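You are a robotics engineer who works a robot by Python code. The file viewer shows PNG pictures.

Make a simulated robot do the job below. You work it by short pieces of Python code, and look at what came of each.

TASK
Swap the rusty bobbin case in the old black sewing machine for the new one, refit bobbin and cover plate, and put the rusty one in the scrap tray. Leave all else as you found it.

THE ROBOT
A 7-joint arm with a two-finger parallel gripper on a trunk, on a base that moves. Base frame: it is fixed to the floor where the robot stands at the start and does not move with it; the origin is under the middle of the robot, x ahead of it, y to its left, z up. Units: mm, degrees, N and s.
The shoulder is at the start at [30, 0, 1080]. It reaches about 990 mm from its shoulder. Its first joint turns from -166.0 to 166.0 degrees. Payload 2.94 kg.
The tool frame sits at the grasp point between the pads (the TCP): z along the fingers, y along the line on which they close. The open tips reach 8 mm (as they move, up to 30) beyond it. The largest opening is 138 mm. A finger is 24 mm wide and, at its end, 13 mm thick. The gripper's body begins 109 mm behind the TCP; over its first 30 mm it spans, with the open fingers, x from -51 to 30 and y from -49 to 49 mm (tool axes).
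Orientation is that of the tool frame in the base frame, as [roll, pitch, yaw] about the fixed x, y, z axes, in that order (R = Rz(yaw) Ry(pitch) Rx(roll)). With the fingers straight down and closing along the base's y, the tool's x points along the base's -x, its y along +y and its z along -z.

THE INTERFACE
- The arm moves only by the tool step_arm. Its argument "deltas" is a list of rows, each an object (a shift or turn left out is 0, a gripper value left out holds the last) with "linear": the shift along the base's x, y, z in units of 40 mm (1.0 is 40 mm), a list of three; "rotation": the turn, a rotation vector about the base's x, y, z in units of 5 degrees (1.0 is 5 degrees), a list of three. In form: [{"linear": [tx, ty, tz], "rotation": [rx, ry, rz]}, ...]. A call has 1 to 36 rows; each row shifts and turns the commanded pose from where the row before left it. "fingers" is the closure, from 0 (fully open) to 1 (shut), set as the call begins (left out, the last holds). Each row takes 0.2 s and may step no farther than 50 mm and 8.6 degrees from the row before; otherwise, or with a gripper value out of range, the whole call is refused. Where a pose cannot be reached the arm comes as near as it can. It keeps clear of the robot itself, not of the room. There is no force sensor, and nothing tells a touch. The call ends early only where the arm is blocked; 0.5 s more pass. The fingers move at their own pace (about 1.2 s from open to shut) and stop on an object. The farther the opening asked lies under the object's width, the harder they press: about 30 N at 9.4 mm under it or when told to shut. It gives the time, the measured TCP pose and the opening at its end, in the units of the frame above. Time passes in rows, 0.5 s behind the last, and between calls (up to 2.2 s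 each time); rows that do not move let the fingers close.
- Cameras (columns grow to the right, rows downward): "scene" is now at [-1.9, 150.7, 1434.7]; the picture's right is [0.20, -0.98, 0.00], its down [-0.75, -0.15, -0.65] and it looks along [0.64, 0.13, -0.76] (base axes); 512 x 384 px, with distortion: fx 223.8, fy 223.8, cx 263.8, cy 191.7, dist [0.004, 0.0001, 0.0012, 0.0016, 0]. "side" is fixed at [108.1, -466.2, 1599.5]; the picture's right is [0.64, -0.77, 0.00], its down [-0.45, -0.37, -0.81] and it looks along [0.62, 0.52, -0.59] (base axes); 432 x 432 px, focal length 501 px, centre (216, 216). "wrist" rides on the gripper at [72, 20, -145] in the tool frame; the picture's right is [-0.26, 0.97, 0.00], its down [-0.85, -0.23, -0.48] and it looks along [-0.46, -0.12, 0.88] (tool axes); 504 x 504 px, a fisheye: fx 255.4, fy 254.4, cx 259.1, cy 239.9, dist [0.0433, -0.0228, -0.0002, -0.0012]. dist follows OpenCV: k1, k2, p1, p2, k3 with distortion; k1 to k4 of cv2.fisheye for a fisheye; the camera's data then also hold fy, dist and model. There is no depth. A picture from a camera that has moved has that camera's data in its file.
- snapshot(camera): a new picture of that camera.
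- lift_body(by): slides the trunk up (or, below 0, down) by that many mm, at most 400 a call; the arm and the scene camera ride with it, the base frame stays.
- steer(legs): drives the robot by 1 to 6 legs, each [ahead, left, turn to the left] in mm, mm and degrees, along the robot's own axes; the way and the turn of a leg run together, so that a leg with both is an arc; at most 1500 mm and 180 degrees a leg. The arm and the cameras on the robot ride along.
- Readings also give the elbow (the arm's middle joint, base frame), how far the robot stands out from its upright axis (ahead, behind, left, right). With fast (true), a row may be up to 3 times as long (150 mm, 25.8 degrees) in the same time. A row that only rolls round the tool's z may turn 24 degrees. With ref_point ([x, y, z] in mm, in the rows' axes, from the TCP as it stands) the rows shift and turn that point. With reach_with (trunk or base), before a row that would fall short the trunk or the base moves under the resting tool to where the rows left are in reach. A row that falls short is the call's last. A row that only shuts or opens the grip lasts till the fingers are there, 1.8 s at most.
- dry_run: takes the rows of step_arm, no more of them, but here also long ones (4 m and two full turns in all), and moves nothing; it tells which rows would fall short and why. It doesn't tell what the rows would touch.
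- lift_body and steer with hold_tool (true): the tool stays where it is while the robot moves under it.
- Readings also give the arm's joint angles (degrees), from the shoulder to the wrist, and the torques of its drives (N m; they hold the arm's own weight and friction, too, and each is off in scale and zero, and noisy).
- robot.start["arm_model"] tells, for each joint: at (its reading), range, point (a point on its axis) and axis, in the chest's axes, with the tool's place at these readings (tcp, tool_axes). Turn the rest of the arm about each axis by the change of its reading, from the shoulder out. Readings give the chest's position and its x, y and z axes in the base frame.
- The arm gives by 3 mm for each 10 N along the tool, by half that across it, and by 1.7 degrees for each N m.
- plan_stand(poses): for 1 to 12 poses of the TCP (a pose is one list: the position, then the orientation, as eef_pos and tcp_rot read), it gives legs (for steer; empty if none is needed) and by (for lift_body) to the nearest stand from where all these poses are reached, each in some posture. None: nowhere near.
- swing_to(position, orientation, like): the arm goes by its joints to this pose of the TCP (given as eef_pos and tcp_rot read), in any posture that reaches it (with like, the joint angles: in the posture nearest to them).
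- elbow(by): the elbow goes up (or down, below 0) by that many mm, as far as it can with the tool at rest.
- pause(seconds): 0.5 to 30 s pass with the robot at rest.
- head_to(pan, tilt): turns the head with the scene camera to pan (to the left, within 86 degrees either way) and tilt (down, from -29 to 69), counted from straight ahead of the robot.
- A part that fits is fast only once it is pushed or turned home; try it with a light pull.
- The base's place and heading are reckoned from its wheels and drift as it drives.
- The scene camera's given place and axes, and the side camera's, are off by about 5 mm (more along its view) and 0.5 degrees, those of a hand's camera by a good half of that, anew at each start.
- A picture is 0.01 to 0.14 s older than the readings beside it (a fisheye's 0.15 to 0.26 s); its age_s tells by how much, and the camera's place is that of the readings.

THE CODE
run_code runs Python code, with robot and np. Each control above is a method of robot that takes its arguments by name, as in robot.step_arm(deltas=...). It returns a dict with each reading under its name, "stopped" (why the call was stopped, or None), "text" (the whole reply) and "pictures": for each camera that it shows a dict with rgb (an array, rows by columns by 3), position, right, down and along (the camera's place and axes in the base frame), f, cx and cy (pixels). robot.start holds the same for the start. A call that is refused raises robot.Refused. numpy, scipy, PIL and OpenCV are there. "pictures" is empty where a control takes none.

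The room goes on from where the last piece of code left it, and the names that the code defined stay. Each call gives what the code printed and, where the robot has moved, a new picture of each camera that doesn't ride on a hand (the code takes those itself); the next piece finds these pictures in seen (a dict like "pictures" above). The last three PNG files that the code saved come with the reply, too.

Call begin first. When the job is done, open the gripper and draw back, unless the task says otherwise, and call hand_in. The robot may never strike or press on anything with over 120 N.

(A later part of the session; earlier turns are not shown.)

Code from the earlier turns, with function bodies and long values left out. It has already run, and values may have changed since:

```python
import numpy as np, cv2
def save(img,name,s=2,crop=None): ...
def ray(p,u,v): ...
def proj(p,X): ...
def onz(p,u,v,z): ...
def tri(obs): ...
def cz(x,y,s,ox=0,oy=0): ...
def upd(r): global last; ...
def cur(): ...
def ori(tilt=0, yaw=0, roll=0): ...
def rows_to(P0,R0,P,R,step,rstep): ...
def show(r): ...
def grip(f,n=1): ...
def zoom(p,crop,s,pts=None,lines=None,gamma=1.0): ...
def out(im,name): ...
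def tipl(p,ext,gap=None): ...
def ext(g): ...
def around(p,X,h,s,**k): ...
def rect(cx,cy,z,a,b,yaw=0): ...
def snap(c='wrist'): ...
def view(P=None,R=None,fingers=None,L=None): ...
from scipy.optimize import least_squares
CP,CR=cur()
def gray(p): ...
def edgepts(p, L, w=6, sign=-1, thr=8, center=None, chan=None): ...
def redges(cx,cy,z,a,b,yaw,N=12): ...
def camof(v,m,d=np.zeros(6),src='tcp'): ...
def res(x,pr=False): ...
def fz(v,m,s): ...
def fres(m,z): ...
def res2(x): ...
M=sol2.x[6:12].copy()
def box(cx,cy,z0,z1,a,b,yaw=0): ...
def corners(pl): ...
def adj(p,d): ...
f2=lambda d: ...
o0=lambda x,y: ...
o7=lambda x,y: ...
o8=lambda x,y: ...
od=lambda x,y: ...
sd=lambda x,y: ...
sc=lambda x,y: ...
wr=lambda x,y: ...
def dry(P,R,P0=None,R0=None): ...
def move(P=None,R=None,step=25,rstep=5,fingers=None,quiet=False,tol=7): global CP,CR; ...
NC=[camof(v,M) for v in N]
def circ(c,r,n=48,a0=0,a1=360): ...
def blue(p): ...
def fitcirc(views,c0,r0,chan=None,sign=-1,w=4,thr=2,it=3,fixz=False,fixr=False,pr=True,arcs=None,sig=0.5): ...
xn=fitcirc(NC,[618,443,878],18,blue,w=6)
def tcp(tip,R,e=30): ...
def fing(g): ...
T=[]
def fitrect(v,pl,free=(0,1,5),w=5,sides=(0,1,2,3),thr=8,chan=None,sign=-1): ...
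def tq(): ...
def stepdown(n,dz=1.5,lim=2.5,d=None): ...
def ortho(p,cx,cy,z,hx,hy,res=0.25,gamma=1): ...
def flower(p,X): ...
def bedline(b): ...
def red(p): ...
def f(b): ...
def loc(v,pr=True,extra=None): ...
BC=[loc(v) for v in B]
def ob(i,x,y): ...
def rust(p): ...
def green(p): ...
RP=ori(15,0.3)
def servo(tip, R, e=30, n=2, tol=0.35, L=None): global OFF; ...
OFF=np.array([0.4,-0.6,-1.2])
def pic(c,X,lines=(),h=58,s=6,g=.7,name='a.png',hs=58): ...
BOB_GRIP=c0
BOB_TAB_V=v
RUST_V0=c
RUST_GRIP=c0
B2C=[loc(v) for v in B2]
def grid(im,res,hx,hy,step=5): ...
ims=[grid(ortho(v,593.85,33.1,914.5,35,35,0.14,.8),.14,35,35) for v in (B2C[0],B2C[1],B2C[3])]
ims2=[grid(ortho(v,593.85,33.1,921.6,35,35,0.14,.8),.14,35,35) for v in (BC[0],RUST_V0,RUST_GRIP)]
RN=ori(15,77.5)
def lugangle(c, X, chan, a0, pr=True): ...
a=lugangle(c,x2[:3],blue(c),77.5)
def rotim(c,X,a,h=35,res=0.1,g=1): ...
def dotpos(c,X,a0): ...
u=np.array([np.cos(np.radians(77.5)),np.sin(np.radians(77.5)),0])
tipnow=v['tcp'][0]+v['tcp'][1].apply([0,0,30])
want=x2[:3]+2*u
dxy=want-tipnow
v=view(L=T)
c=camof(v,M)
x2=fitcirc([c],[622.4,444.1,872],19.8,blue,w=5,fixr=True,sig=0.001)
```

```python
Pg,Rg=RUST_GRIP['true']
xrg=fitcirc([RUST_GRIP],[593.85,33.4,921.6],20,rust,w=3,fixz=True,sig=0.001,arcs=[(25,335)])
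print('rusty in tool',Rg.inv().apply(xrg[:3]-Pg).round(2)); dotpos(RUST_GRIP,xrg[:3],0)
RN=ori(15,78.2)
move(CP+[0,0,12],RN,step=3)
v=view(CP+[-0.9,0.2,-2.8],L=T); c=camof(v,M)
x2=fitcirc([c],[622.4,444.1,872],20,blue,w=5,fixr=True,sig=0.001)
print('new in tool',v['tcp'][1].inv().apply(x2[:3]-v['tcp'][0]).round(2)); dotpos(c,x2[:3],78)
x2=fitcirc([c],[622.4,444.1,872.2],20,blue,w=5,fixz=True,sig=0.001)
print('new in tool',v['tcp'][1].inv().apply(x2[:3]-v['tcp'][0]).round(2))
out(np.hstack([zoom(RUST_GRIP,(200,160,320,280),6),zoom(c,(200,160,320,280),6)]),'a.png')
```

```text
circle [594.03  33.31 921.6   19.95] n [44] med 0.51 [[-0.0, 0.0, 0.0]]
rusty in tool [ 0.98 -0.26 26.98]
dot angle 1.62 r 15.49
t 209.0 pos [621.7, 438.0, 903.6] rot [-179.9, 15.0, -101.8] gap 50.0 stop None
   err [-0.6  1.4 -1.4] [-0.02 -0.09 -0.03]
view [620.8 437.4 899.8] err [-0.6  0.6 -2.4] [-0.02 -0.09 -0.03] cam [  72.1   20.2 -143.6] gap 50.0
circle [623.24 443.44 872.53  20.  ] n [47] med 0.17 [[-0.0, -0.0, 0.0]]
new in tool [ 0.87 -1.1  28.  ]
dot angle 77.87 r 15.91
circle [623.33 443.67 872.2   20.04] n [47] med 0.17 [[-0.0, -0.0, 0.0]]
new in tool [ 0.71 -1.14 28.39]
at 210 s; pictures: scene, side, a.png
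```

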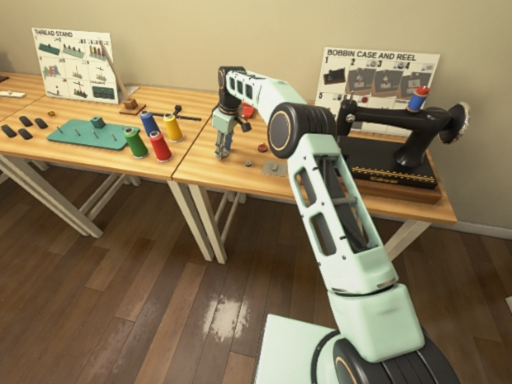

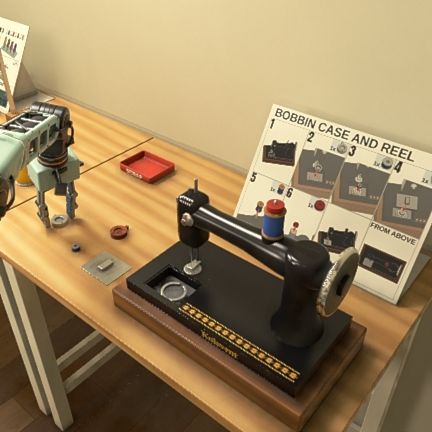

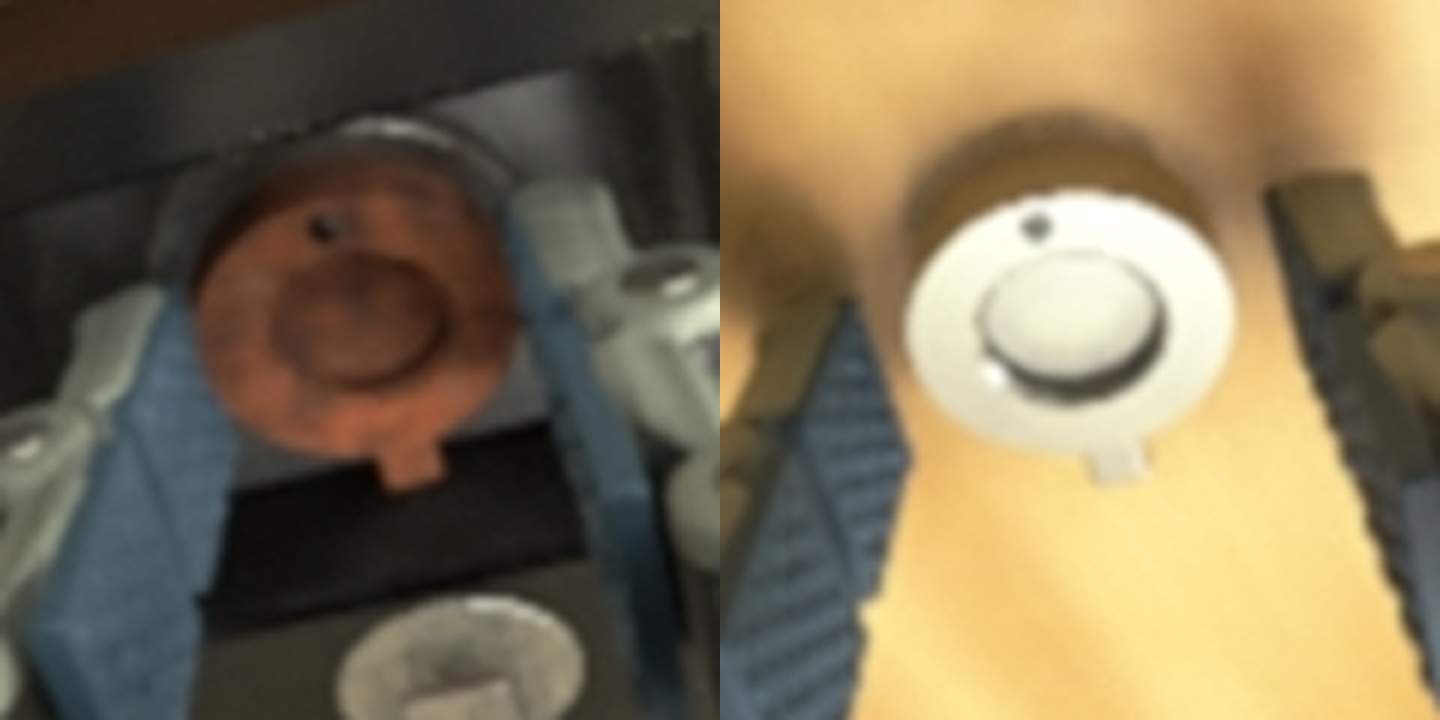

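```python
move(CP+[0.8,-0.2,-0.8],step=3)
grip(fing(31),4); tq()
v=view(L=T); c0=camof(v,M); NEW_GRIP=c0
x2=fitcirc([c0],[622.4,444.1,872],20,blue,w=4,fixr=True,sig=0.001)
print('new in tool',v['tcp'][1].inv().apply(x2[:3]-v['tcp'][0]).round(2)); dotpos(c0,x2[:3],78)
move(CP+[0,0,10],step=3)
v=view(CP+[0,0,30],L=T); c=camof(v,M)
out(np.hstack([zoom(c0,(200,160,320,280),6),zoom(c,(200,160,320,280),6)]),'a.png')
```

```text
t 211.0 pos [622.7, 438.9, 898.3] rot [-179.9, 15.0, -101.8] gap 50.0 stop None
   err [ 0.5  2.3 -3.1] [-0.02 -0.09 -0.03]
t 212.4 pos [621.6, 437.4, 898.9] rot [-179.9, 15.0, -101.8] gap 39.5 stop None
   tq [-0.79, -25.76, 1.66, -8.93, 0.15, -0.15, -0.01]
view [621.6 437.3 898.9] err [-0.6  0.7 -2.5] [-0.02 -0.09 -0.03] cam [  71.9   18.5 -143.8] gap 39.5
circle [623.16 443.97 872.42  20.  ] n [47] med 0.17 [[-0.0, 0.0, 0.0]]
new in tool [ 0.24 -0.12 27.35]
dot angle 77.82 r 16.01
t 214.6 pos [621.7, 437.4, 908.7] rot [-179.9, 15.0, -101.8] gap 39.5 stop None
   err [-0.5  0.8 -2.7] [-0.02 -0.09 -0.03]
view [621.6 438.8 938.7] err [-0.6  2.2 -2.7] [-0.02 -0.09 -0.03] cam [  74.    19.5 -145. ] gap 39.5
at 216 s; pictures: scene, side, a.png
```

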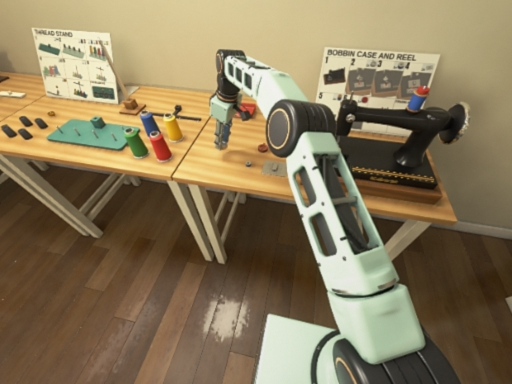

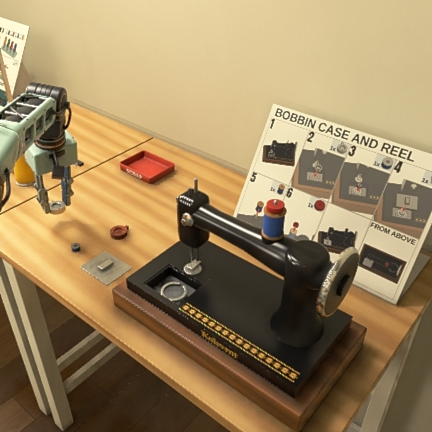

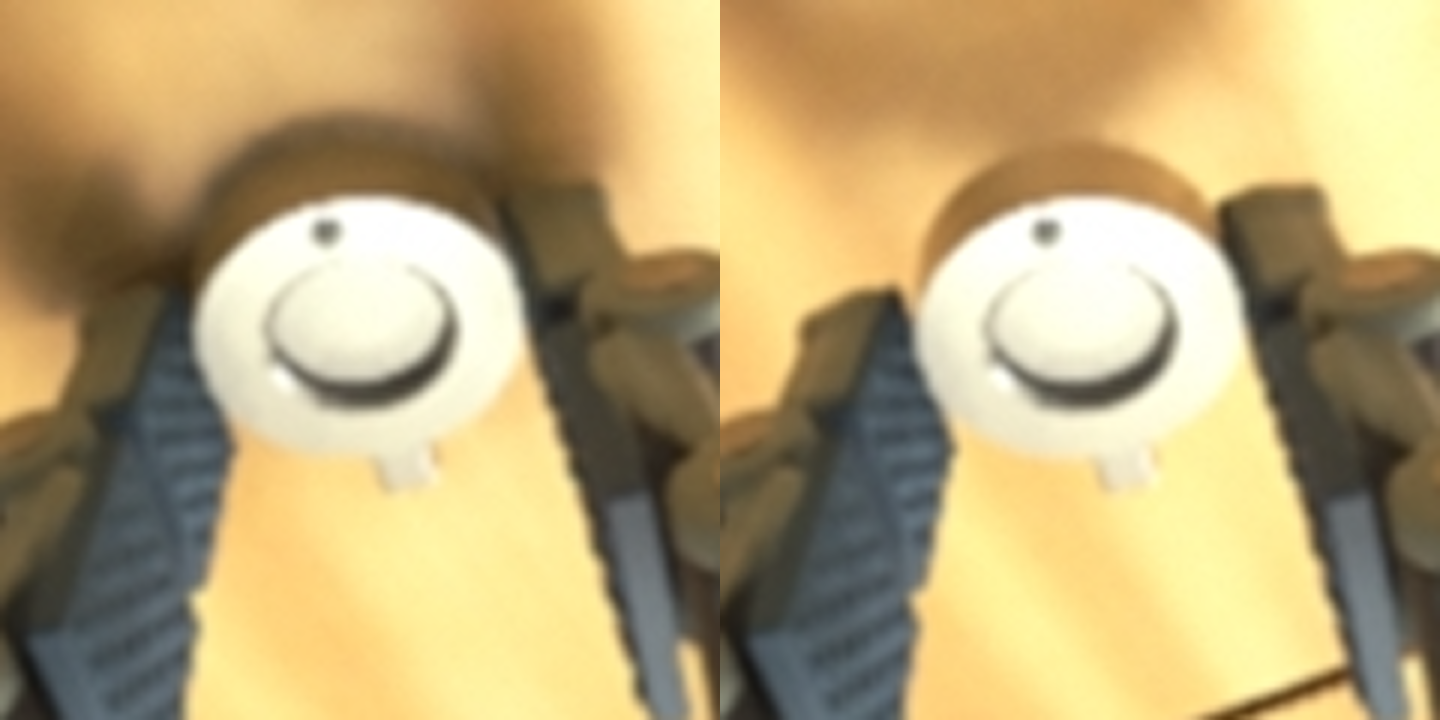

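```python
move([590,380,1020],step=15)
move([560,280,1020],ori(15,0.4),step=15,rstep=4)
move([560,33,1020],step=15)
RP=ori(15,0.4)
KN=np.array([0.3,-0.15,27.4]); SEAT=np.array([593.85,33.3,921.6])
def servo(X,R,K,n=3,tol=0.25):
    global OFF
    X=np.array(X,float)
    for i in range(n+1):
        v=view(X-R.apply(K)-OFF,R,L=T); c=loc(v)
        tp=c['true'][0]+c['true'][1].apply(K); err=tp-X
        print('  pt',tp.round(2),'err',err.round(2),'rot',c['true'][1].as_euler('xyz',degrees=True).round(2))
        c['pt']=tp
        if (np.abs(err[:2]).max()<tol and abs(err[2])<0.8) or i==n: break
        OFF=OFF+err*0.8
    return c
OFF=np.array([-0.5,1.0,-2.3])
move(SEAT+[0,0,45]-RP.apply(KN)-OFF,RP,step=10)
c=servo(SEAT+[0,0,25],RP,KN,n=1,tol=0.6)
move(SEAT+[0,0,15]-RP.apply(KN)-OFF,RP,step=4)
c=servo(SEAT+[0,0,10],RP,KN)
x2=fitcirc([c],c['pt'],20,None,w=3,fixz=True,sig=0.001); a=dotpos(c,x2[:3],0)
out(np.hstack([rotim(c,x2[:3],0.33,g=.8),around(c,x2[:3],70,5,gamma=.7,lines=[circ([593.7,33.4,914.3],25.2)])]),'a.png')
```

```text
t 218.1 pos [589.9, 382.4, 1016.5] rot [180.0, 15.0, -101.8] gap 39.5 stop None
   err [-0.1  2.4 -3.5] [-0. -0. -0.]
t 222.6 pos [559.5, 281.7, 1017.4] rot [-179.7, 15.3, -179.4] gap 39.5 stop None
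   err [-0.5  1.7 -2.6] [-0.29 -0.3   0.12]
t 226.4 pos [558.7, 34.9, 1016.9] rot [-179.8, 15.3, -179.4] gap 39.5 stop None
   err [-1.3  1.9 -3.1] [-0.19 -0.3   0.15]
t 227.7 pos [587.2, 34.9, 992.4] rot [-179.8, 15.3, -179.4] gap 39.5 stop None
   err [-0.3  2.5 -3. ] [-0.19 -0.3   0.15]
view [587.1  34.9 973.6] err [-0.4  2.5 -1.8] [-0.19 -0.3   0.15] cam [  71.8   17.8 -144.1] gap 39.5
loc d [ 0.4  -0.76 -0.8  -0.01  0.04  0.04] n 7 27 26 inl 67 / 67 true-cmd [-0.04  1.73 -2.64]
  pt [594.43  33.97 946.29] err [ 0.58  0.67 -0.31] rot [-179.79   15.26 -179.35]
view [586.8  33.5 972.1] err [-0.3  1.6 -3.6] [-0.19 -0.3   0.15] cam [  71.8   18.8 -146.4] gap 39.5
loc d [-0.2   0.38  0.65  0.01  0.04  0.04] n 7 27 26 inl 67 / 67 true-cmd [-0.49  2.01 -2.94]
  pt [593.52  33.72 946.24] err [-0.33  0.42 -0.36] rot [-179.81   15.26 -179.36]
t 231.4 pos [585.7, 33.1, 963.3] rot [-179.8, 15.3, -179.4] gap 39.5 stop None
   err [-1.4  1.2 -2.4] [-0.19 -0.3   0.15]
view [587.7  34.1 958.8] err [ 0.6  2.2 -1.9] [-0.19 -0.3   0.15] cam [  73.3   17.7 -144. ] gap 39.5
loc d [-0.93 -0.19 -0.41 -0.01  0.05  0.06] n 7 30 26 inl 70 / 70 true-cmd [-0.32  2.04 -2.3 ]
  pt [593.69  33.75 931.88] err [-0.16  0.45  0.28] rot [-179.79   15.25 -179.34]
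view [587.7  34.2 958.8] err [ 0.5  2.7 -1.7] [-0.19 -0.3   0.15] cam [  73.3   17.6 -144. ] gap 39.5
loc d [-0.94 -0.29 -0.45 -0.01  0.04  0.06] n 7 30 26 inl 70 / 70 true-cmd [-0.45  2.4  -2.12]
  pt [593.69  33.74 931.84] err [-0.16  0.44  0.24] rot [-179.79   15.26 -179.34]
view [587.2  34.  958.6] err [-0.1  2.8 -1.7] [-0.19 -0.3   0.15] cam [  71.6   17.2 -143.4] gap 39.5
loc d [-0.21 -1.1  -0.31  0.01  0.02  0.04] n 7 30 26 inl 70 / 70 true-cmd [-0.35  1.74 -1.99]
  pt [593.93  32.74 931.78] err [ 0.08 -0.56  0.18] rot [-179.81   15.28 -179.36]
view [586.9  33.9 957.8] err [-0.4  2.3 -2.3] [-0.19 -0.3   0.15] cam [  72.4   18.6 -144.8] gap 39.5
loc d [-0.09 -0.01  0.35  0.    0.03  0.06] n 7 30 26 inl 70 / 70 true-cmd [-0.47  2.28 -1.98]
  pt [593.74  33.72 931.64] err [-0.11  0.42  0.04] rot [-179.8    15.27 -179.34]
circle [594.19  33.73 931.64  20.1 ] n [45] med 0.43 [[0.0, -0.0, 0.0]]
dot angle 1.08 r 16.01
crop origin 190 146 scale 5
at 236 s; pictures: scene, side, a.png
```

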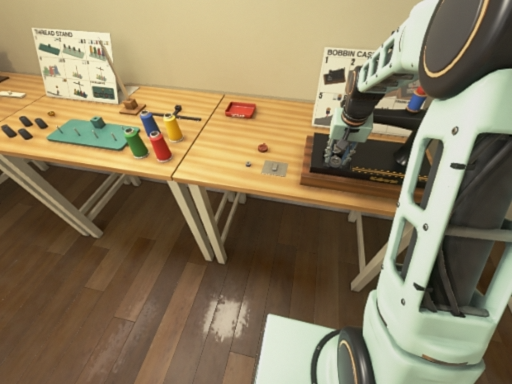

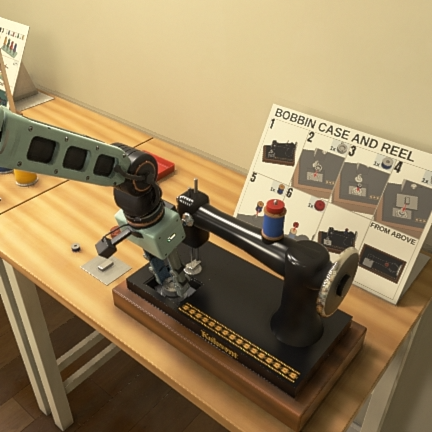

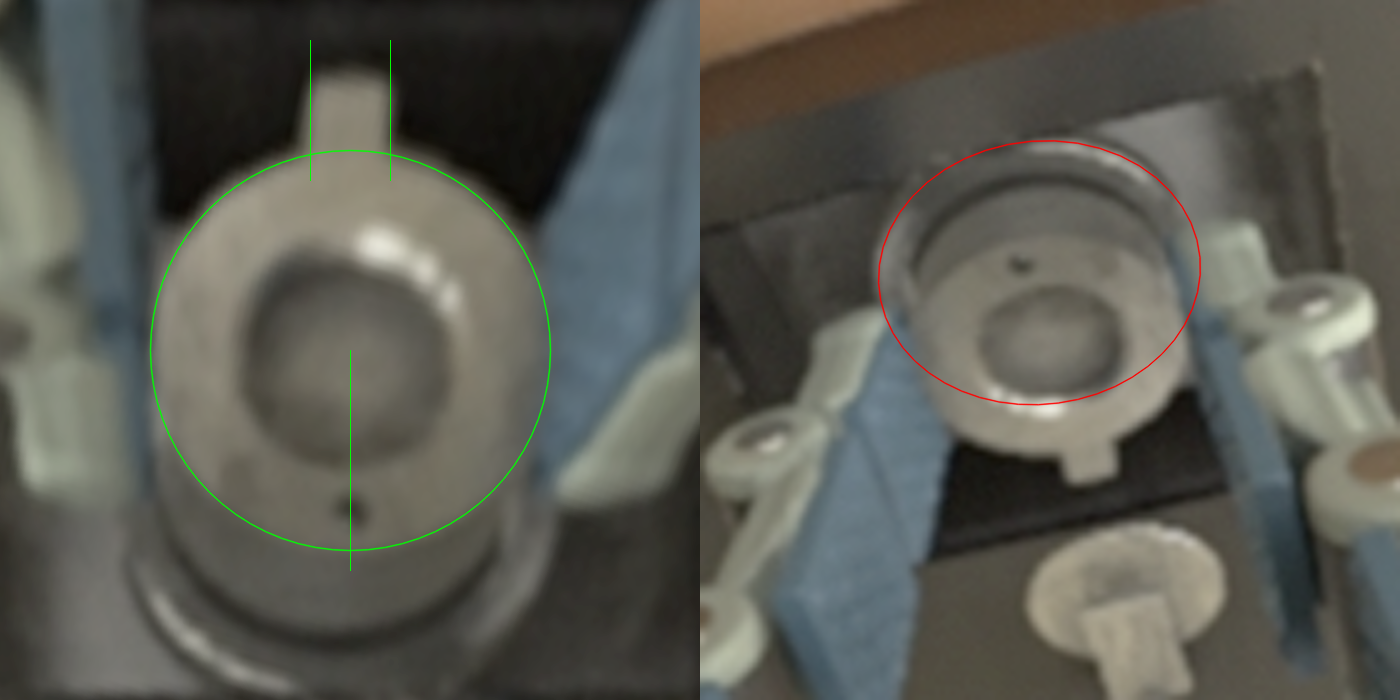

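```python
move(CP+[0,-0.25,-1],step=3); tq()
hit=stepdown(11,1.0,lim=1.2)
v=view(L=T); c=loc(v); tp=c['true'][0]+c['true'][1].apply(KN); print(hit,'pt',tp.round(2)); tq()
x2=fitcirc([c],tp,20,None,w=3,fixz=True,sig=0.001); a=dotpos(c,x2[:3],0)
out(np.hstack([zoom(RUST_GRIP,(200,160,320,280),6,gamma=.7),zoom(c,(200,160,320,280),6,gamma=.7)]),'a.png')
```

```text
t 236.7 pos [586.8, 34.4, 955.6] rot [-179.8, 15.3, -179.4] gap 39.5 stop None
   err [-0.5  3.  -3.5] [-0.19 -0.3   0.15]
   tq [-0.73, -16.69, -0.59, -8.28, -0.16, -0.35, 0.0]
cmd [587.3  31.4 958.1] meas [586.4  34.2 955.6] rot [-179.8, 15.3, -179.4] gap 39.5 tq [ -0.74 -16.74  -0.71  -8.46  -0.17  -0.27   0.  ]
cmd [587.3  31.4 957.1] meas [587.   32.9 955. ] rot [-179.8, 15.3, -179.4] gap 39.5 tq [ -0.73 -16.67  -0.66  -8.26  -0.15  -0.37  -0.02]
cmd [587.3  31.4 956.1] meas [586.5  35.3 953.2] rot [-179.8, 15.3, -179.4] gap 39.5 tq [ -0.77 -16.77  -0.6   -8.37  -0.17  -0.28  -0.01]
cmd [587.3  31.4 955.1] meas [586.4  35.3 953.3] rot [-179.8, 15.3, -179.4] gap 39.5 tq [ -0.81 -17.    -0.66  -8.52  -0.17  -0.28  -0.01]
cmd [587.3  31.4 954.1] meas [586.9  34.5 952.2] rot [-179.8, 15.3, -179.4] gap 39.5 tq [ -0.7  -16.81  -0.64  -8.28  -0.19  -0.36  -0.01]
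cmd [587.3  31.4 953.1] meas [587.1  33.7 950. ] rot [-179.8, 15.3, -179.4] gap 39.5 tq [ -0.86 -17.11  -0.73  -7.77  -0.19  -0.02   0.01]
cmd [587.3  31.4 952.1] meas [586.5  34.3 949.7] rot [-179.8, 15.3, -179.4] gap 39.5 tq [ -0.69 -16.74  -0.58  -8.49  -0.14  -0.07  -0.02]
cmd [587.3  31.4 951.1] meas [586.9  32.5 948.9] rot [-179.8, 15.3, -179.4] gap 39.5 tq [ -0.74 -16.58  -0.62  -8.34  -0.16  -0.36  -0.01]
cmd [587.3  31.4 950.1] meas [587.5  34.2 948.2] rot [-179.8, 15.3, -179.4] gap 39.5 tq [ -0.41 -16.88  -0.46  -7.9   -0.13  -0.34  -0.03]
cmd [587.3  31.4 949.1] meas [587.5  34.2 948.2] rot [-179.8, 15.3, -179.4] gap 39.5 tq [ -0.29 -14.96  -0.34  -7.57  -0.08  -0.31  -0.06]
view [587.5  34.2 948.2] err [ 0.2  2.8 -0.9] [-0.19 -0.3   0.15] cam [  73.5   18.7 -145. ] gap 39.5
loc d [-0.99 -0.66 -0.49  0.04  0.05  0.03] n 7 30 26 inl 70 / 70 true-cmd [-0.77  2.18 -1.42]
True pt [593.43  33.39 921.2 ]
   tq [-0.87, -14.96, -0.59, -7.17, -0.17, 0.03, -0.03]
circle [593.78  33.42 921.2   20.06] n [44] med 0.43 [[0.0, 0.0, -0.0]]
dot angle 0.46 r 16.12
at 243 s; pictures: scene, side, a.png
```

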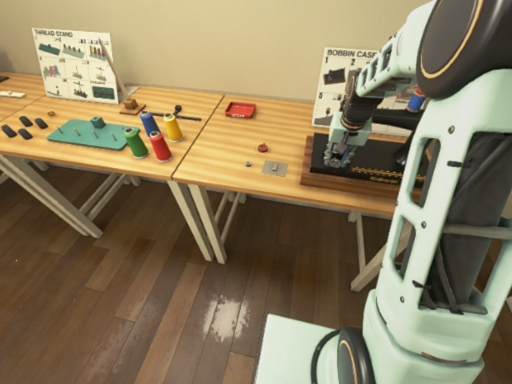

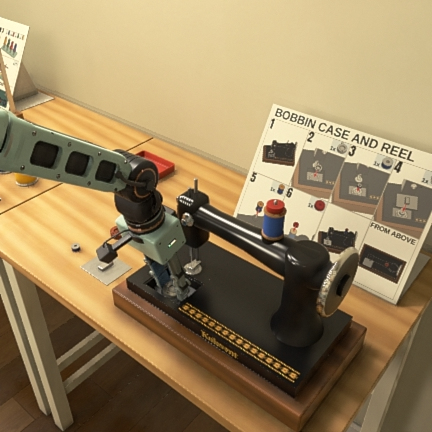

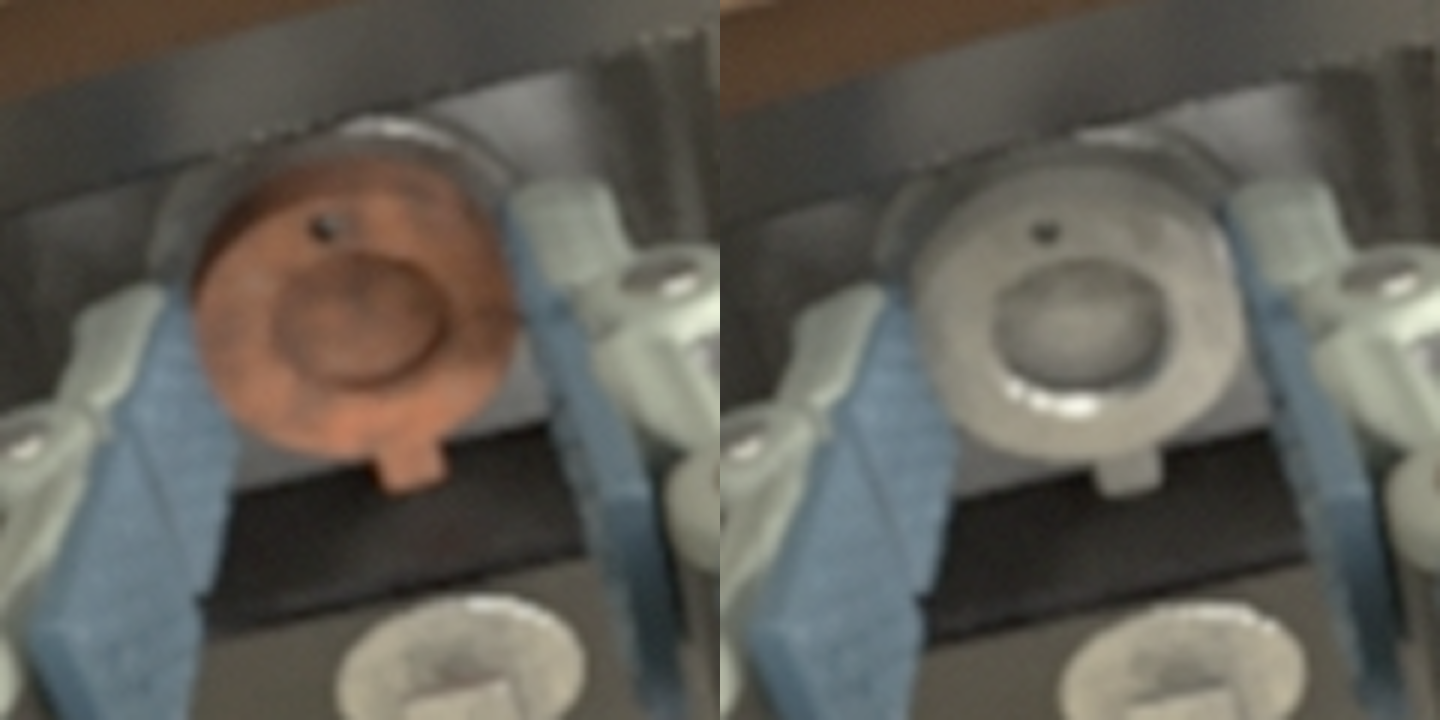

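```python
move(CP+[0,0,-2],step=2); tq()
move(CP+[0,0,2.6],step=2); tq()
grip(fing(47),3); tq()
move(CP+[0,0,20],step=4)
move(CP+[-5,0,20],step=8)
B3=[]
view([584,33,990],ori(15),fingers=0.3,L=B3)
view([560,33,985],ori(30),L=B3)
view([550,-5,1000],ori(20,25),L=B3)
view([540,33,1060],ori(0),L=B3)
B3C=[loc(v) for v in B3]
xs=fitcirc(B3C,SEAT,20,None,w=2,sig=0.1,thr=2,arcs=[(25,335)]*4)
ims=[around(v,[594,33,920],43,8,gamma=.7,lines=[circ(SEAT,20)]) for v in B3C]
out(np.vstack([np.hstack(ims[i:i+2]) for i in (0,2)]),'a.png')
for v in B3C: dotpos(v,SEAT,0)
```

```text
t 243.1 pos [587.4, 34.2, 948.2] rot [-179.8, 15.4, -179.4] gap 39.5 stop None
   err [0.1 2.8 1.1] [-0.19 -0.4   0.15]
   tq [-0.76, -12.33, -0.53, -5.75, -0.17, -0.06, -0.01]
t 243.7 pos [587.5, 34.2, 948.2] rot [-179.8, 15.3, -179.4] gap 39.5 stop None
   err [ 0.2  2.8 -1.5] [-0.19 -0.3   0.15]
   tq [-1.18, -16.54, -0.7, -7.85, -0.28, 0.15, 0.03]
t 244.7 pos [587.4, 34.2, 948.2] rot [-179.8, 15.3, -179.4] gap 47.6 stop None
   tq [-0.76, -16.67, -0.66, -8.47, -0.17, -0.27, -0.03]
t 246.0 pos [587.0, 34.1, 967.2] rot [-179.8, 15.3, -179.4] gap 47.6 stop None
   err [-0.3  2.7 -2.5] [-0.19 -0.3   0.15]
t 247.1 pos [580.3, 33.1, 987.2] rot [-179.8, 15.3, -179.4] gap 47.6 stop None
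   err [-2.   1.7 -2.5] [-0.19 -0.3   0.15]
view [584.1  35.2 987.9] err [ 0.1  2.2 -2.1] [-0.1  -0.2   0.17] cam [  72.7   17.8 -144.4] gap 96.5
view [559.2  35.8 983.3] err [-0.8  2.8 -1.7] [-0.26 -0.1  -0.05] cam [  73.1   17.9 -143.5] gap 96.5
view [547.7  -2.3 997.3] err [-2.3  2.7 -2.7] [-0.17 -0.3   0.2 ] cam [  71.9   17.9 -145.3] gap 96.5
view [ 540.2   36.2 1058.6] err [ 0.2  3.2 -1.4] [-0.2 -0.4 -0. ] cam [  70.8   17.4 -144.3] gap 96.5
loc d [-0.75 -0.44  0.22  0.04 -0.03 -0.03] n 7 30 12 inl 56 / 56 true-cmd [-0.65  1.76 -1.88]
loc d [-0.22 -0.88 -0.36  0.03 -0.01  0.01] n 7 30 10 inl 53 / 54 true-cmd [-1.02  1.92 -2.06]
loc d [ 0.35 -0.78  1.35  0.04 -0.03 -0.  ] n 7 30 15 inl 58 / 59 true-cmd [-1.95  1.92 -1.35]
loc d [ 0.1  -1.59  0.18 -0.05  0.01  0.02] n 5 30 12 inl 52 / 52 true-cmd [ 0.3   1.61 -1.22]
circle [593.28  33.28 921.85  20.01] n [43, 48, 47, 48] med 0.36 [[-0.1, -0.0, -0.0], [0.0, 0.1, 0.0], [0.0, -0.0, 0.0], [0.0, -0.0, 0.0]]
crop origin 212 147 scale 8
crop origin 214 152 scale 8
crop origin 236 167 scale 8
crop origin 227 175 scale 8
dot angle 1.2 r 16.74
dot angle 0.98 r 16.49
dot angle 0.33 r 16.25
dot angle 0.64 r 16.3
at 255 s; pictures: scene, side, a.png
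```

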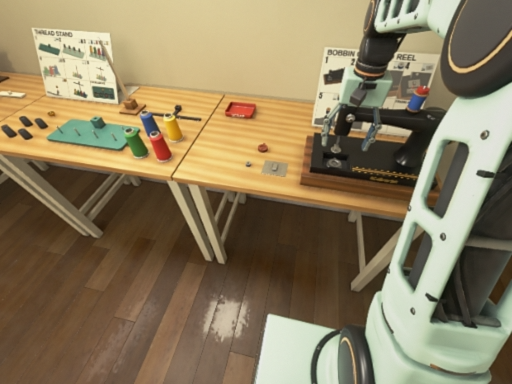

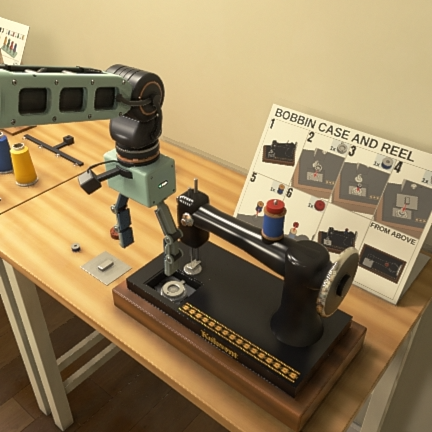

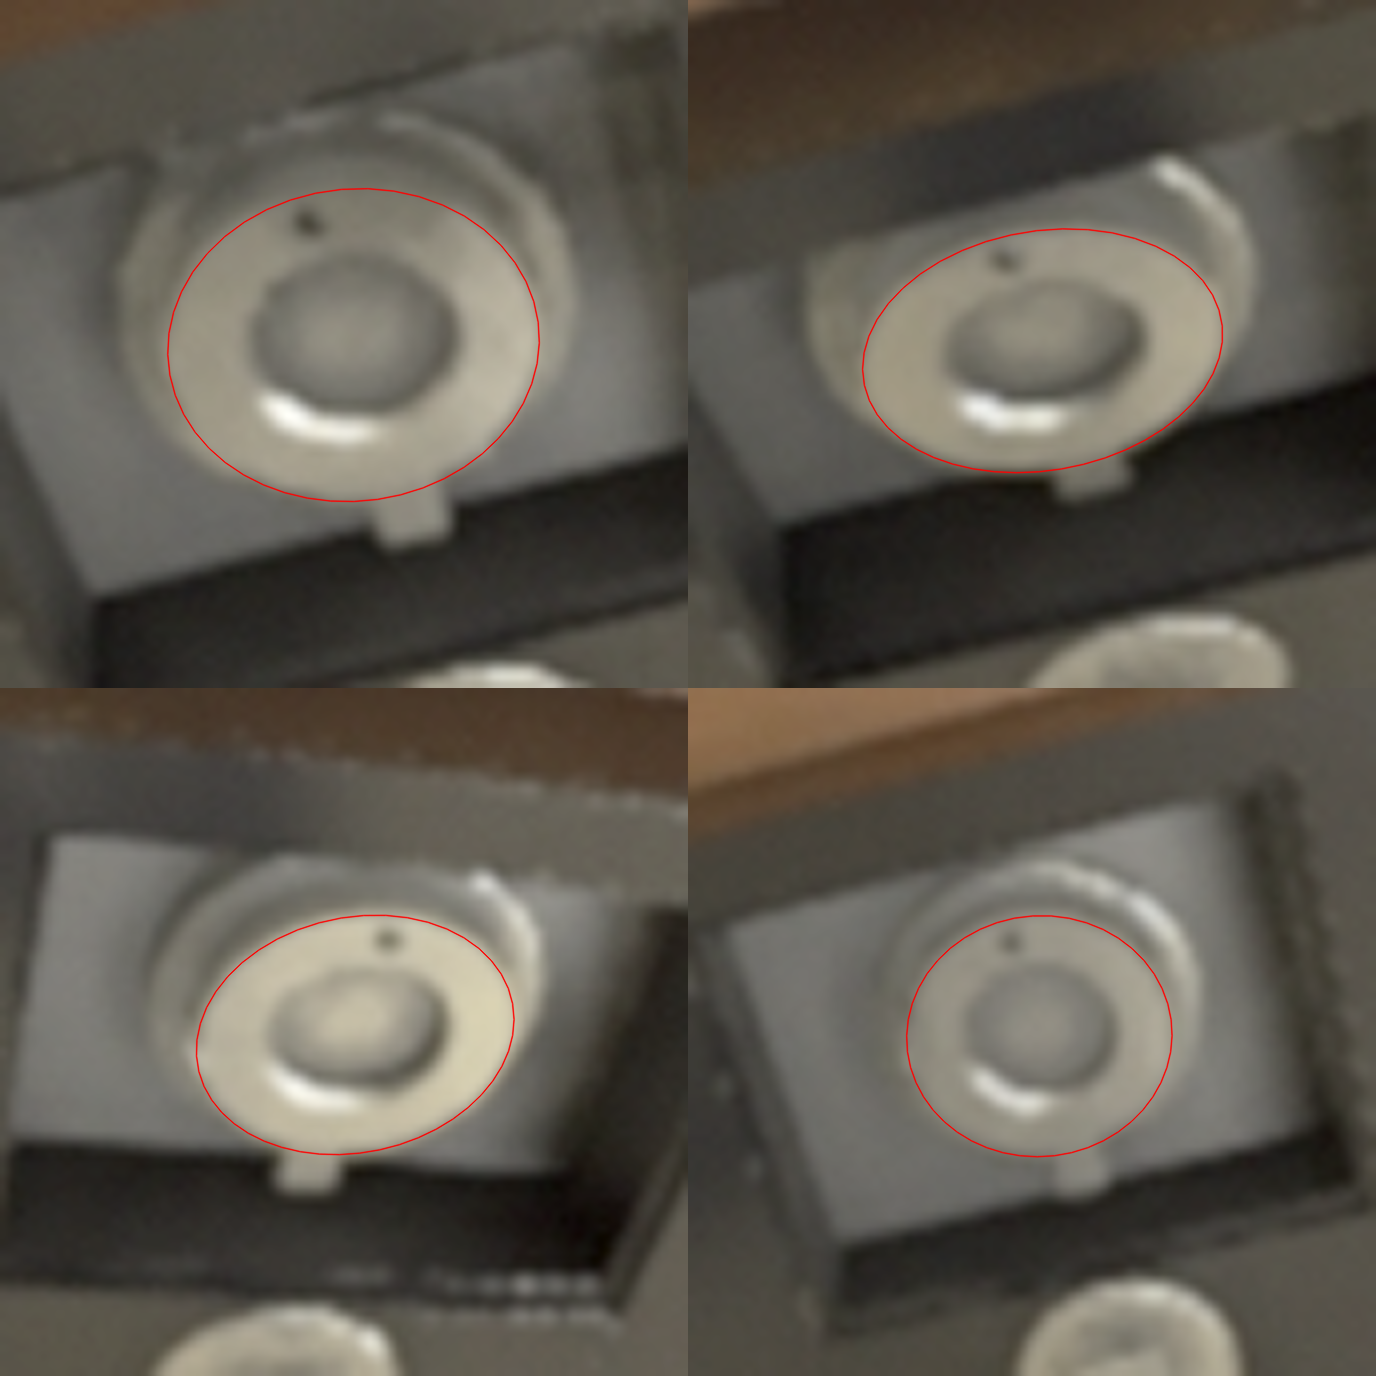

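```python
RP=ori(15,0.3)
move([540,33,1030],RP); move([560,330,1010],fingers=fing(32))
v=view([582,333.5,915],L=T); c=camof(v,M)
def hole(c,X,h=5):
    D=np.array(X,float)
    for it in range(4):
        im=ortho(c,D[0],D[1],D[2],h,h,0.1).astype(float).mean(2); s=h-np.arange(im.shape[0])*.1; A,B_=np.meshgrid(s,s,indexing='ij')
        m=np.hypot(A,B_)<h-.3; bg=np.percentile(im[m],70); w=np.clip(bg-im-0.3*(bg-im[m].min()),0,None)*m
        D[:2]+=[(w*A).sum()/w.sum(),(w*B_).sum()/w.sum()]
    return D
Pg,Rg=BOB_GRIP['true']; h0=hole(BOB_GRIP,[593.85,33.1,928.1]); KB0=Rg.inv().apply(h0-Pg); print('bobbin at first grip',h0.round(2),KB0.round(2))
cb=camof(BOB_TAB_V,M); Pt,Rt=BOB_TAB_V['tcp']; hb=hole(cb,Pt+Rt.apply(KB0)); print('on table',hb.round(2),Rt.inv().apply(hb-Pt).round(2))
h1=hole(c,hb); print('now',h1.round(2))
out(around(c,h1,58,6,lines=[circ(h1,10.25)]),'a.png')
```

```text
t 256.6 pos [539.3, 35.8, 1028.9] rot [-179.9, 15.2, -179.4] gap 96.5 stop None
   err [-0.7  2.8 -1.1] [-0.09 -0.2   0.27]
t 259.5 pos [560.0, 332.3, 1007.6] rot [-179.9, 15.2, -179.5] gap 31.6 stop None
   err [ 0.   2.3 -2.4] [-0.1  -0.2   0.17]
view [581.2 334.9 912.3] err [-0.8  1.4 -2.7] [ 0.  -0.2  0.2] cam [  71.8   19.3 -143.6] gap 31.6
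bobbin at first grip [594.17  33.38 928.1 ] [ 1.77  0.23 26.38]
on table [586.77 335.64 869.87] [ 2.05  0.09 26.3 ]
now [586.49 335.11 869.87]
crop origin 200 143 scale 6
at 262 s; pictures: scene, side, a.png
```

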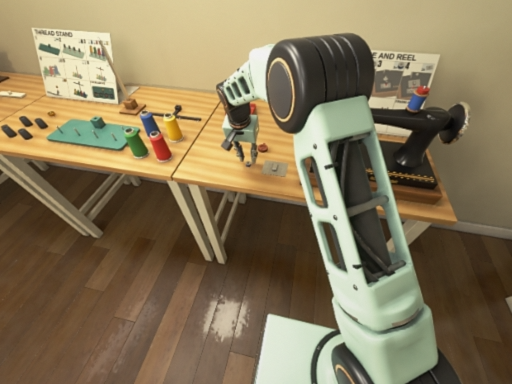

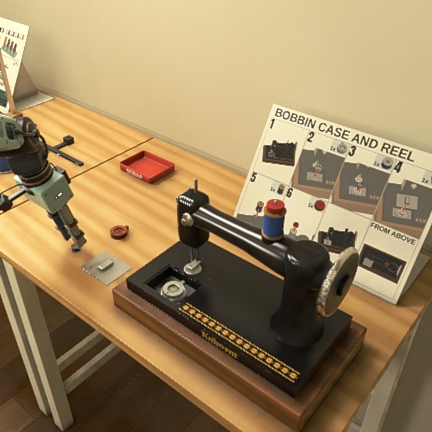

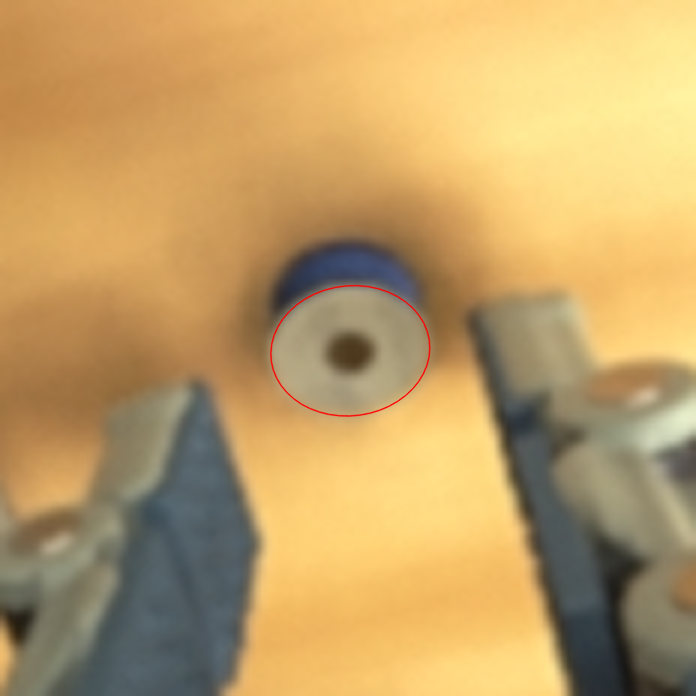

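```python
v=view([582.4,333.7,898.6],L=T); c=camof(v,M)
h1=hole(c,hb); print('in tool',v['tcp'][1].inv().apply(h1-v['tcp'][0]).round(2))
grip(fing(12),4); tq()
v=view(L=T); c0=camof(v,M); h1=hole(c0,hb); KB=v['tcp'][1].inv().apply(h1-v['tcp'][0]); print('in tool',KB.round(2))
move(CP+[0,0,10],step=3)
v=view(CP+[0,0,30],L=T); c=camof(v,M)
h2=hole(c,v['tcp'][0]+v['tcp'][1].apply(KB)); KB=v['tcp'][1].inv().apply(h2-v['tcp'][0]); print('in tool',KB.round(2))
out(np.hstack([zoom(x_,(215,170,305,260),5,gamma=g) for x_,g in((BOB_GRIP,.7),(c0,1),(c,1))]),'a.png')
```

```text
view [583.9 335.4 895.7] err [ 1.5  1.7 -2.9] [ 0.  -0.2  0.2] cam [  73.3   19.7 -144.7] gap 31.6
in tool [ 2.82 -0.09 26.  ]
t 264.3 pos [583.9, 335.4, 895.7] rot [180.0, 15.2, -179.5] gap 20.9 stop None
   tq [-0.74, -21.59, -0.23, -8.62, -0.4, -0.14, -0.01]
view [583.9 335.4 895.7] err [ 1.5  1.7 -2.9] [ 0.  -0.2  0.2] cam [  73.3   19.7 -144.6] gap 20.9
in tool [ 2.88  0.03 25.98]
t 266.6 pos [581.3, 337.0, 906.2] rot [180.0, 15.2, -179.5] gap 20.9 stop None
   err [-1.1  3.3 -2.4] [ 0.  -0.2  0.2]
view [583.  336.2 936.7] err [ 0.6  2.5 -1.9] [ 0.  -0.2  0.2] cam [  72.2   19.7 -143.6] gap 20.9
in tool [ 2.87  0.06 25.98]
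at 268 s; pictures: scene, side, a.png
```

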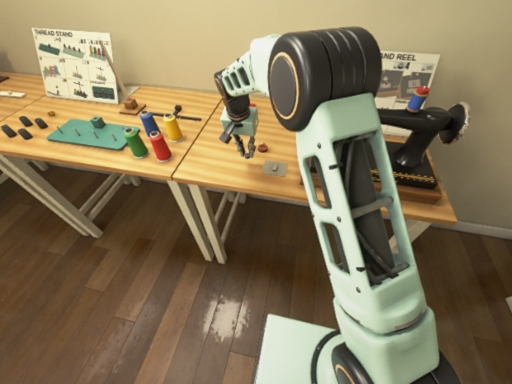

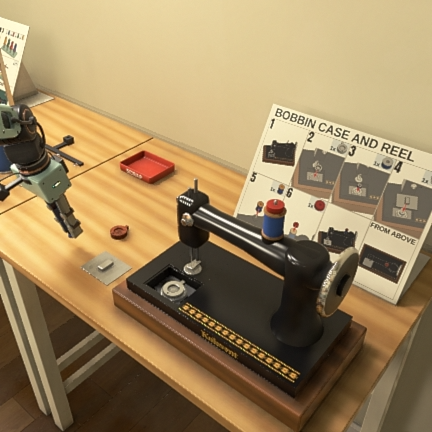

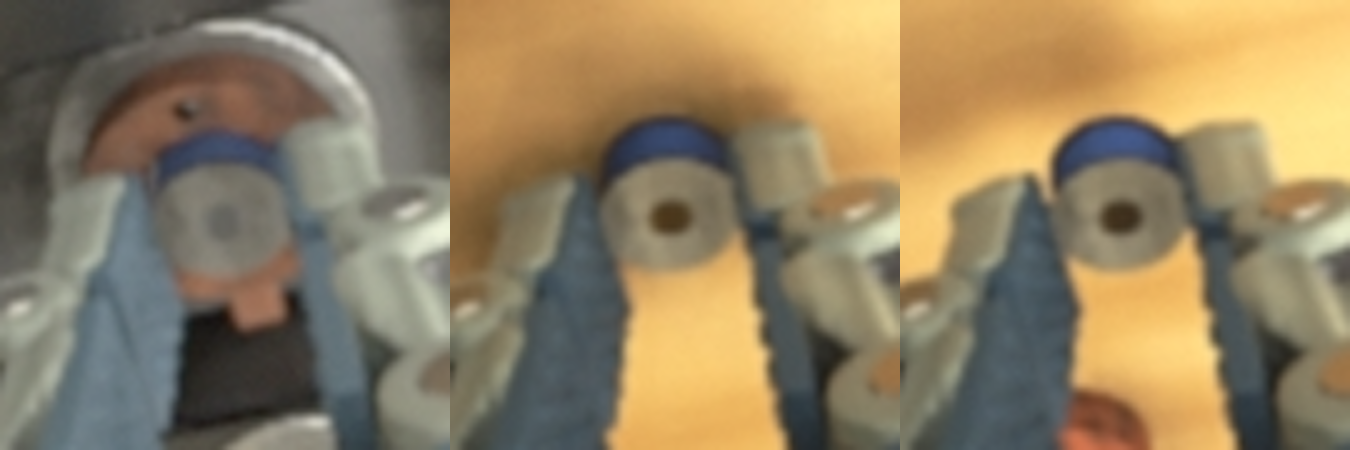

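```python
move([560,300,1020],step=15); move([560,33,1020],step=15)
BS=np.array([593.45,33.3,928.1])
OFF=np.array([-0.5,2.2,-2.3])
move(BS+[0,0,35]-RP.apply(KB)-OFF,RP,step=10)
c=servo(BS+[0,0,18],RP,KB,n=1,tol=0.6)
c=servo(BS+[0,0,8],RP,KB,tol=0.35)
h2=hole(c,c['pt']); print('hole',h2.round(2))
out(around(c,h2,50,7,gamma=.7,lines=[circ([593.3,33.3,921.7],20),circ([593.3,33.3,921.7],11)]),'a.png')
```

```text
t 270.0 pos [558.3, 301.4, 1017.0] rot [180.0, 15.2, -179.4] gap 20.9 stop None
   err [-1.7  1.4 -3. ] [ 0.  -0.2  0.3]
t 274.0 pos [559.6, 36.6, 1016.1] rot [180.0, 15.2, -179.5] gap 20.9 stop None
   err [-0.4  3.6 -3.9] [ 0.  -0.2  0.2]
t 275.3 pos [590.0, 34.2, 987.5] rot [180.0, 15.2, -179.5] gap 20.9 stop None
   err [ 0.   3.2 -3.7] [ 0.  -0.2  0.2]
view [589.   34.  970.9] err [-1.   3.  -3.3] [ 0.  -0.2  0.2] cam [  72.    19.  -143.5] gap 20.9
loc d [ 1.    0.34  0.31  0.02  0.   -0.02] n 7 20 26 inl 59 / 60 true-cmd [-0.    3.32 -3.03]
  pt [594.04  34.44 945.38] err [ 0.59  1.14 -0.72] rot [ 179.98   15.2  -179.53]
view [588.   33.7 972.7] err [-1.5  3.6 -2.1] [ 0.  -0.2  0.2] cam [  72.    18.4 -142.7] gap 20.9
loc d [ 1.28 -0.57 -0.47  0.03 -0.   -0.02] n 7 18 26 inl 58 / 58 true-cmd [-0.25  3.02 -2.59]
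  pt [593.32  33.24 946.4 ] err [-0.13 -0.06  0.3 ] rot [ 179.97   15.2  -179.53]
view [588.8  32.8 961.3] err [-0.7  2.7 -3.5] [ 0.  -0.2  0.2] cam [  72.1   19.1 -145. ] gap 20.9
loc d [ 0.45  0.37  0.4   0.03 -0.01 -0.02] n 7 19 26 inl 59 / 59 true-cmd [-0.28  3.06 -3.11]
  pt [593.29  33.28 935.87] err [-0.16 -0.02 -0.23] rot [ 179.97   15.21 -179.52]
hole [593.29  33.08 935.87]
crop origin 209 163 scale 7
at 279 s; pictures: scene, side, a.png
```

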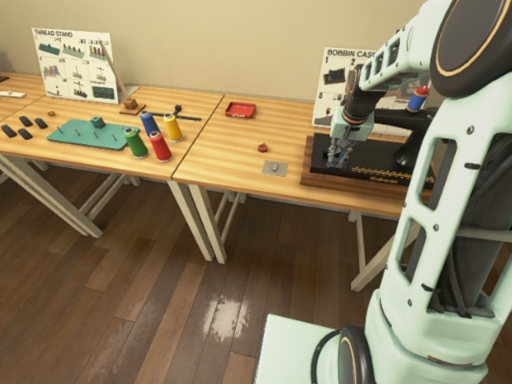

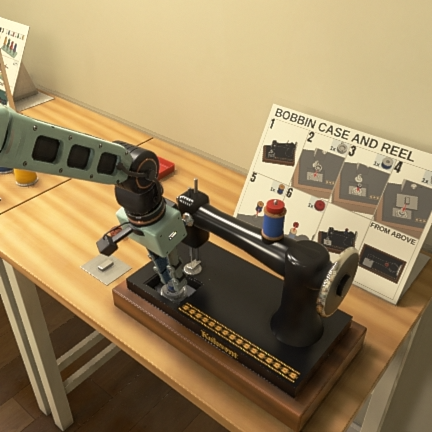

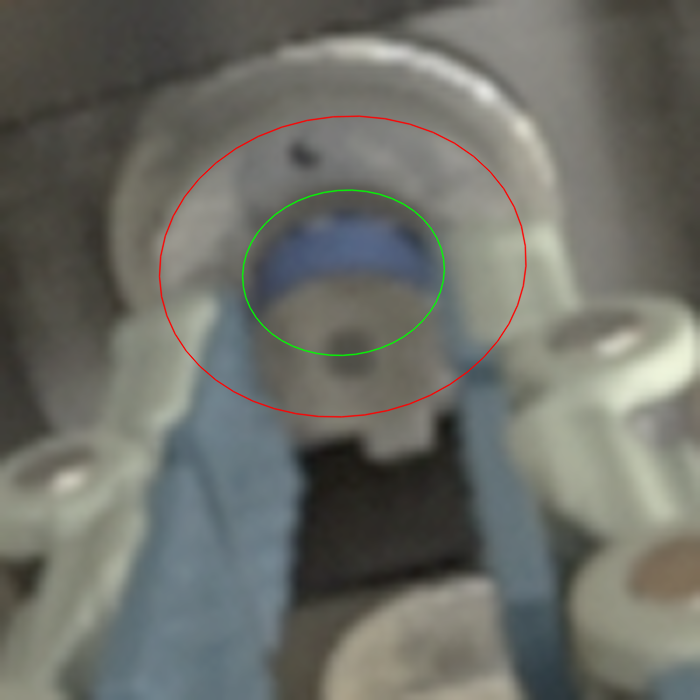

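```python
move(CP+[0,0,-1],step=3); tq()
hit=stepdown(10,1.0,lim=1.2)
v=view(L=T); c=loc(v); tp=c['true'][0]+c['true'][1].apply(KB); print(hit,'pt',tp.round(2),'hole',hole(c,tp).round(2)); tq()
out(np.hstack([zoom(BOB_GRIP,(200,160,320,280),6,gamma=.7),zoom(c,(200,160,320,280),6,gamma=.7)]),'a.png')
```

```text
t 280.0 pos [589.1, 34.0, 961.1] rot [180.0, 15.2, -179.5] gap 20.9 stop None
   err [-0.4  3.9 -2.7] [ 0.  -0.2  0.2]
   tq [-0.75, -16.47, -0.38, -8.23, -0.19, -0.34, 0.01]
cmd [589.5  30.1 962.8] meas [587.7  34.3 958.8] rot [180.0, 15.2, -179.5] gap 20.9 tq [ -0.76 -16.58  -0.35  -8.29  -0.18  -0.34  -0.01]
cmd [589.5  30.1 961.8] meas [587.6  34.3 958.8] rot [180.0, 15.2, -179.5] gap 20.9 tq [ -0.78 -16.95  -0.31  -8.48  -0.18  -0.23  -0.01]
cmd [589.5  30.1 960.8] meas [588.9  33.8 958.7] rot [180.0, 15.2, -179.5] gap 20.9 tq [ -0.72 -16.18  -0.34  -8.47  -0.18  -0.37   0.  ]
cmd [589.5  30.1 959.8] meas [588.6  32.4 957.2] rot [180.0, 15.2, -179.5] gap 20.9 tq [ -0.81 -16.69  -0.32  -8.27  -0.19  -0.35   0.02]
cmd [589.5  30.1 958.8] meas [589.2  32.8 956.4] rot [180.0, 15.2, -179.5] gap 20.9 tq [ -0.77 -16.65  -0.29  -8.34  -0.19  -0.26   0.01]
cmd [589.5  30.1 957.8] meas [589.4  32.7 953.8] rot [180.0, 15.2, -179.5] gap 20.9 tq [ -0.73 -16.6   -0.41  -8.19  -0.2   -0.35   0.  ]
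cmd [589.5  30.1 956.8] meas [588.2  33.4 953.6] rot [180.0, 15.2, -179.5] gap 20.9 tq [ -0.77 -16.11  -0.42  -7.91  -0.19  -0.33   0.  ]
cmd [589.5  30.1 955.8] meas [588.2  33.4 953.6] rot [180.0, 15.3, -179.5] gap 20.9 tq [ -0.77 -14.93  -0.41  -7.48  -0.19  -0.27   0.  ]
view [588.2  33.4 953.6] err [-1.3  3.3 -2.2] [ 0.  -0.3  0.2] cam [  72.6   18.3 -144.9] gap 20.9
loc d [ 1.08 -0.33  0.43  0.02  0.01 -0.04] n 7 19 26 inl 59 / 59 true-cmd [-0.25  2.96 -1.79]
True pt [593.36  33.17 928.21] hole [593.45  33.23 928.21]
   tq [-0.74, -15.14, -0.35, -7.29, -0.16, 0.01, -0.01]
at 285 s; pictures: scene, side, a.png
```

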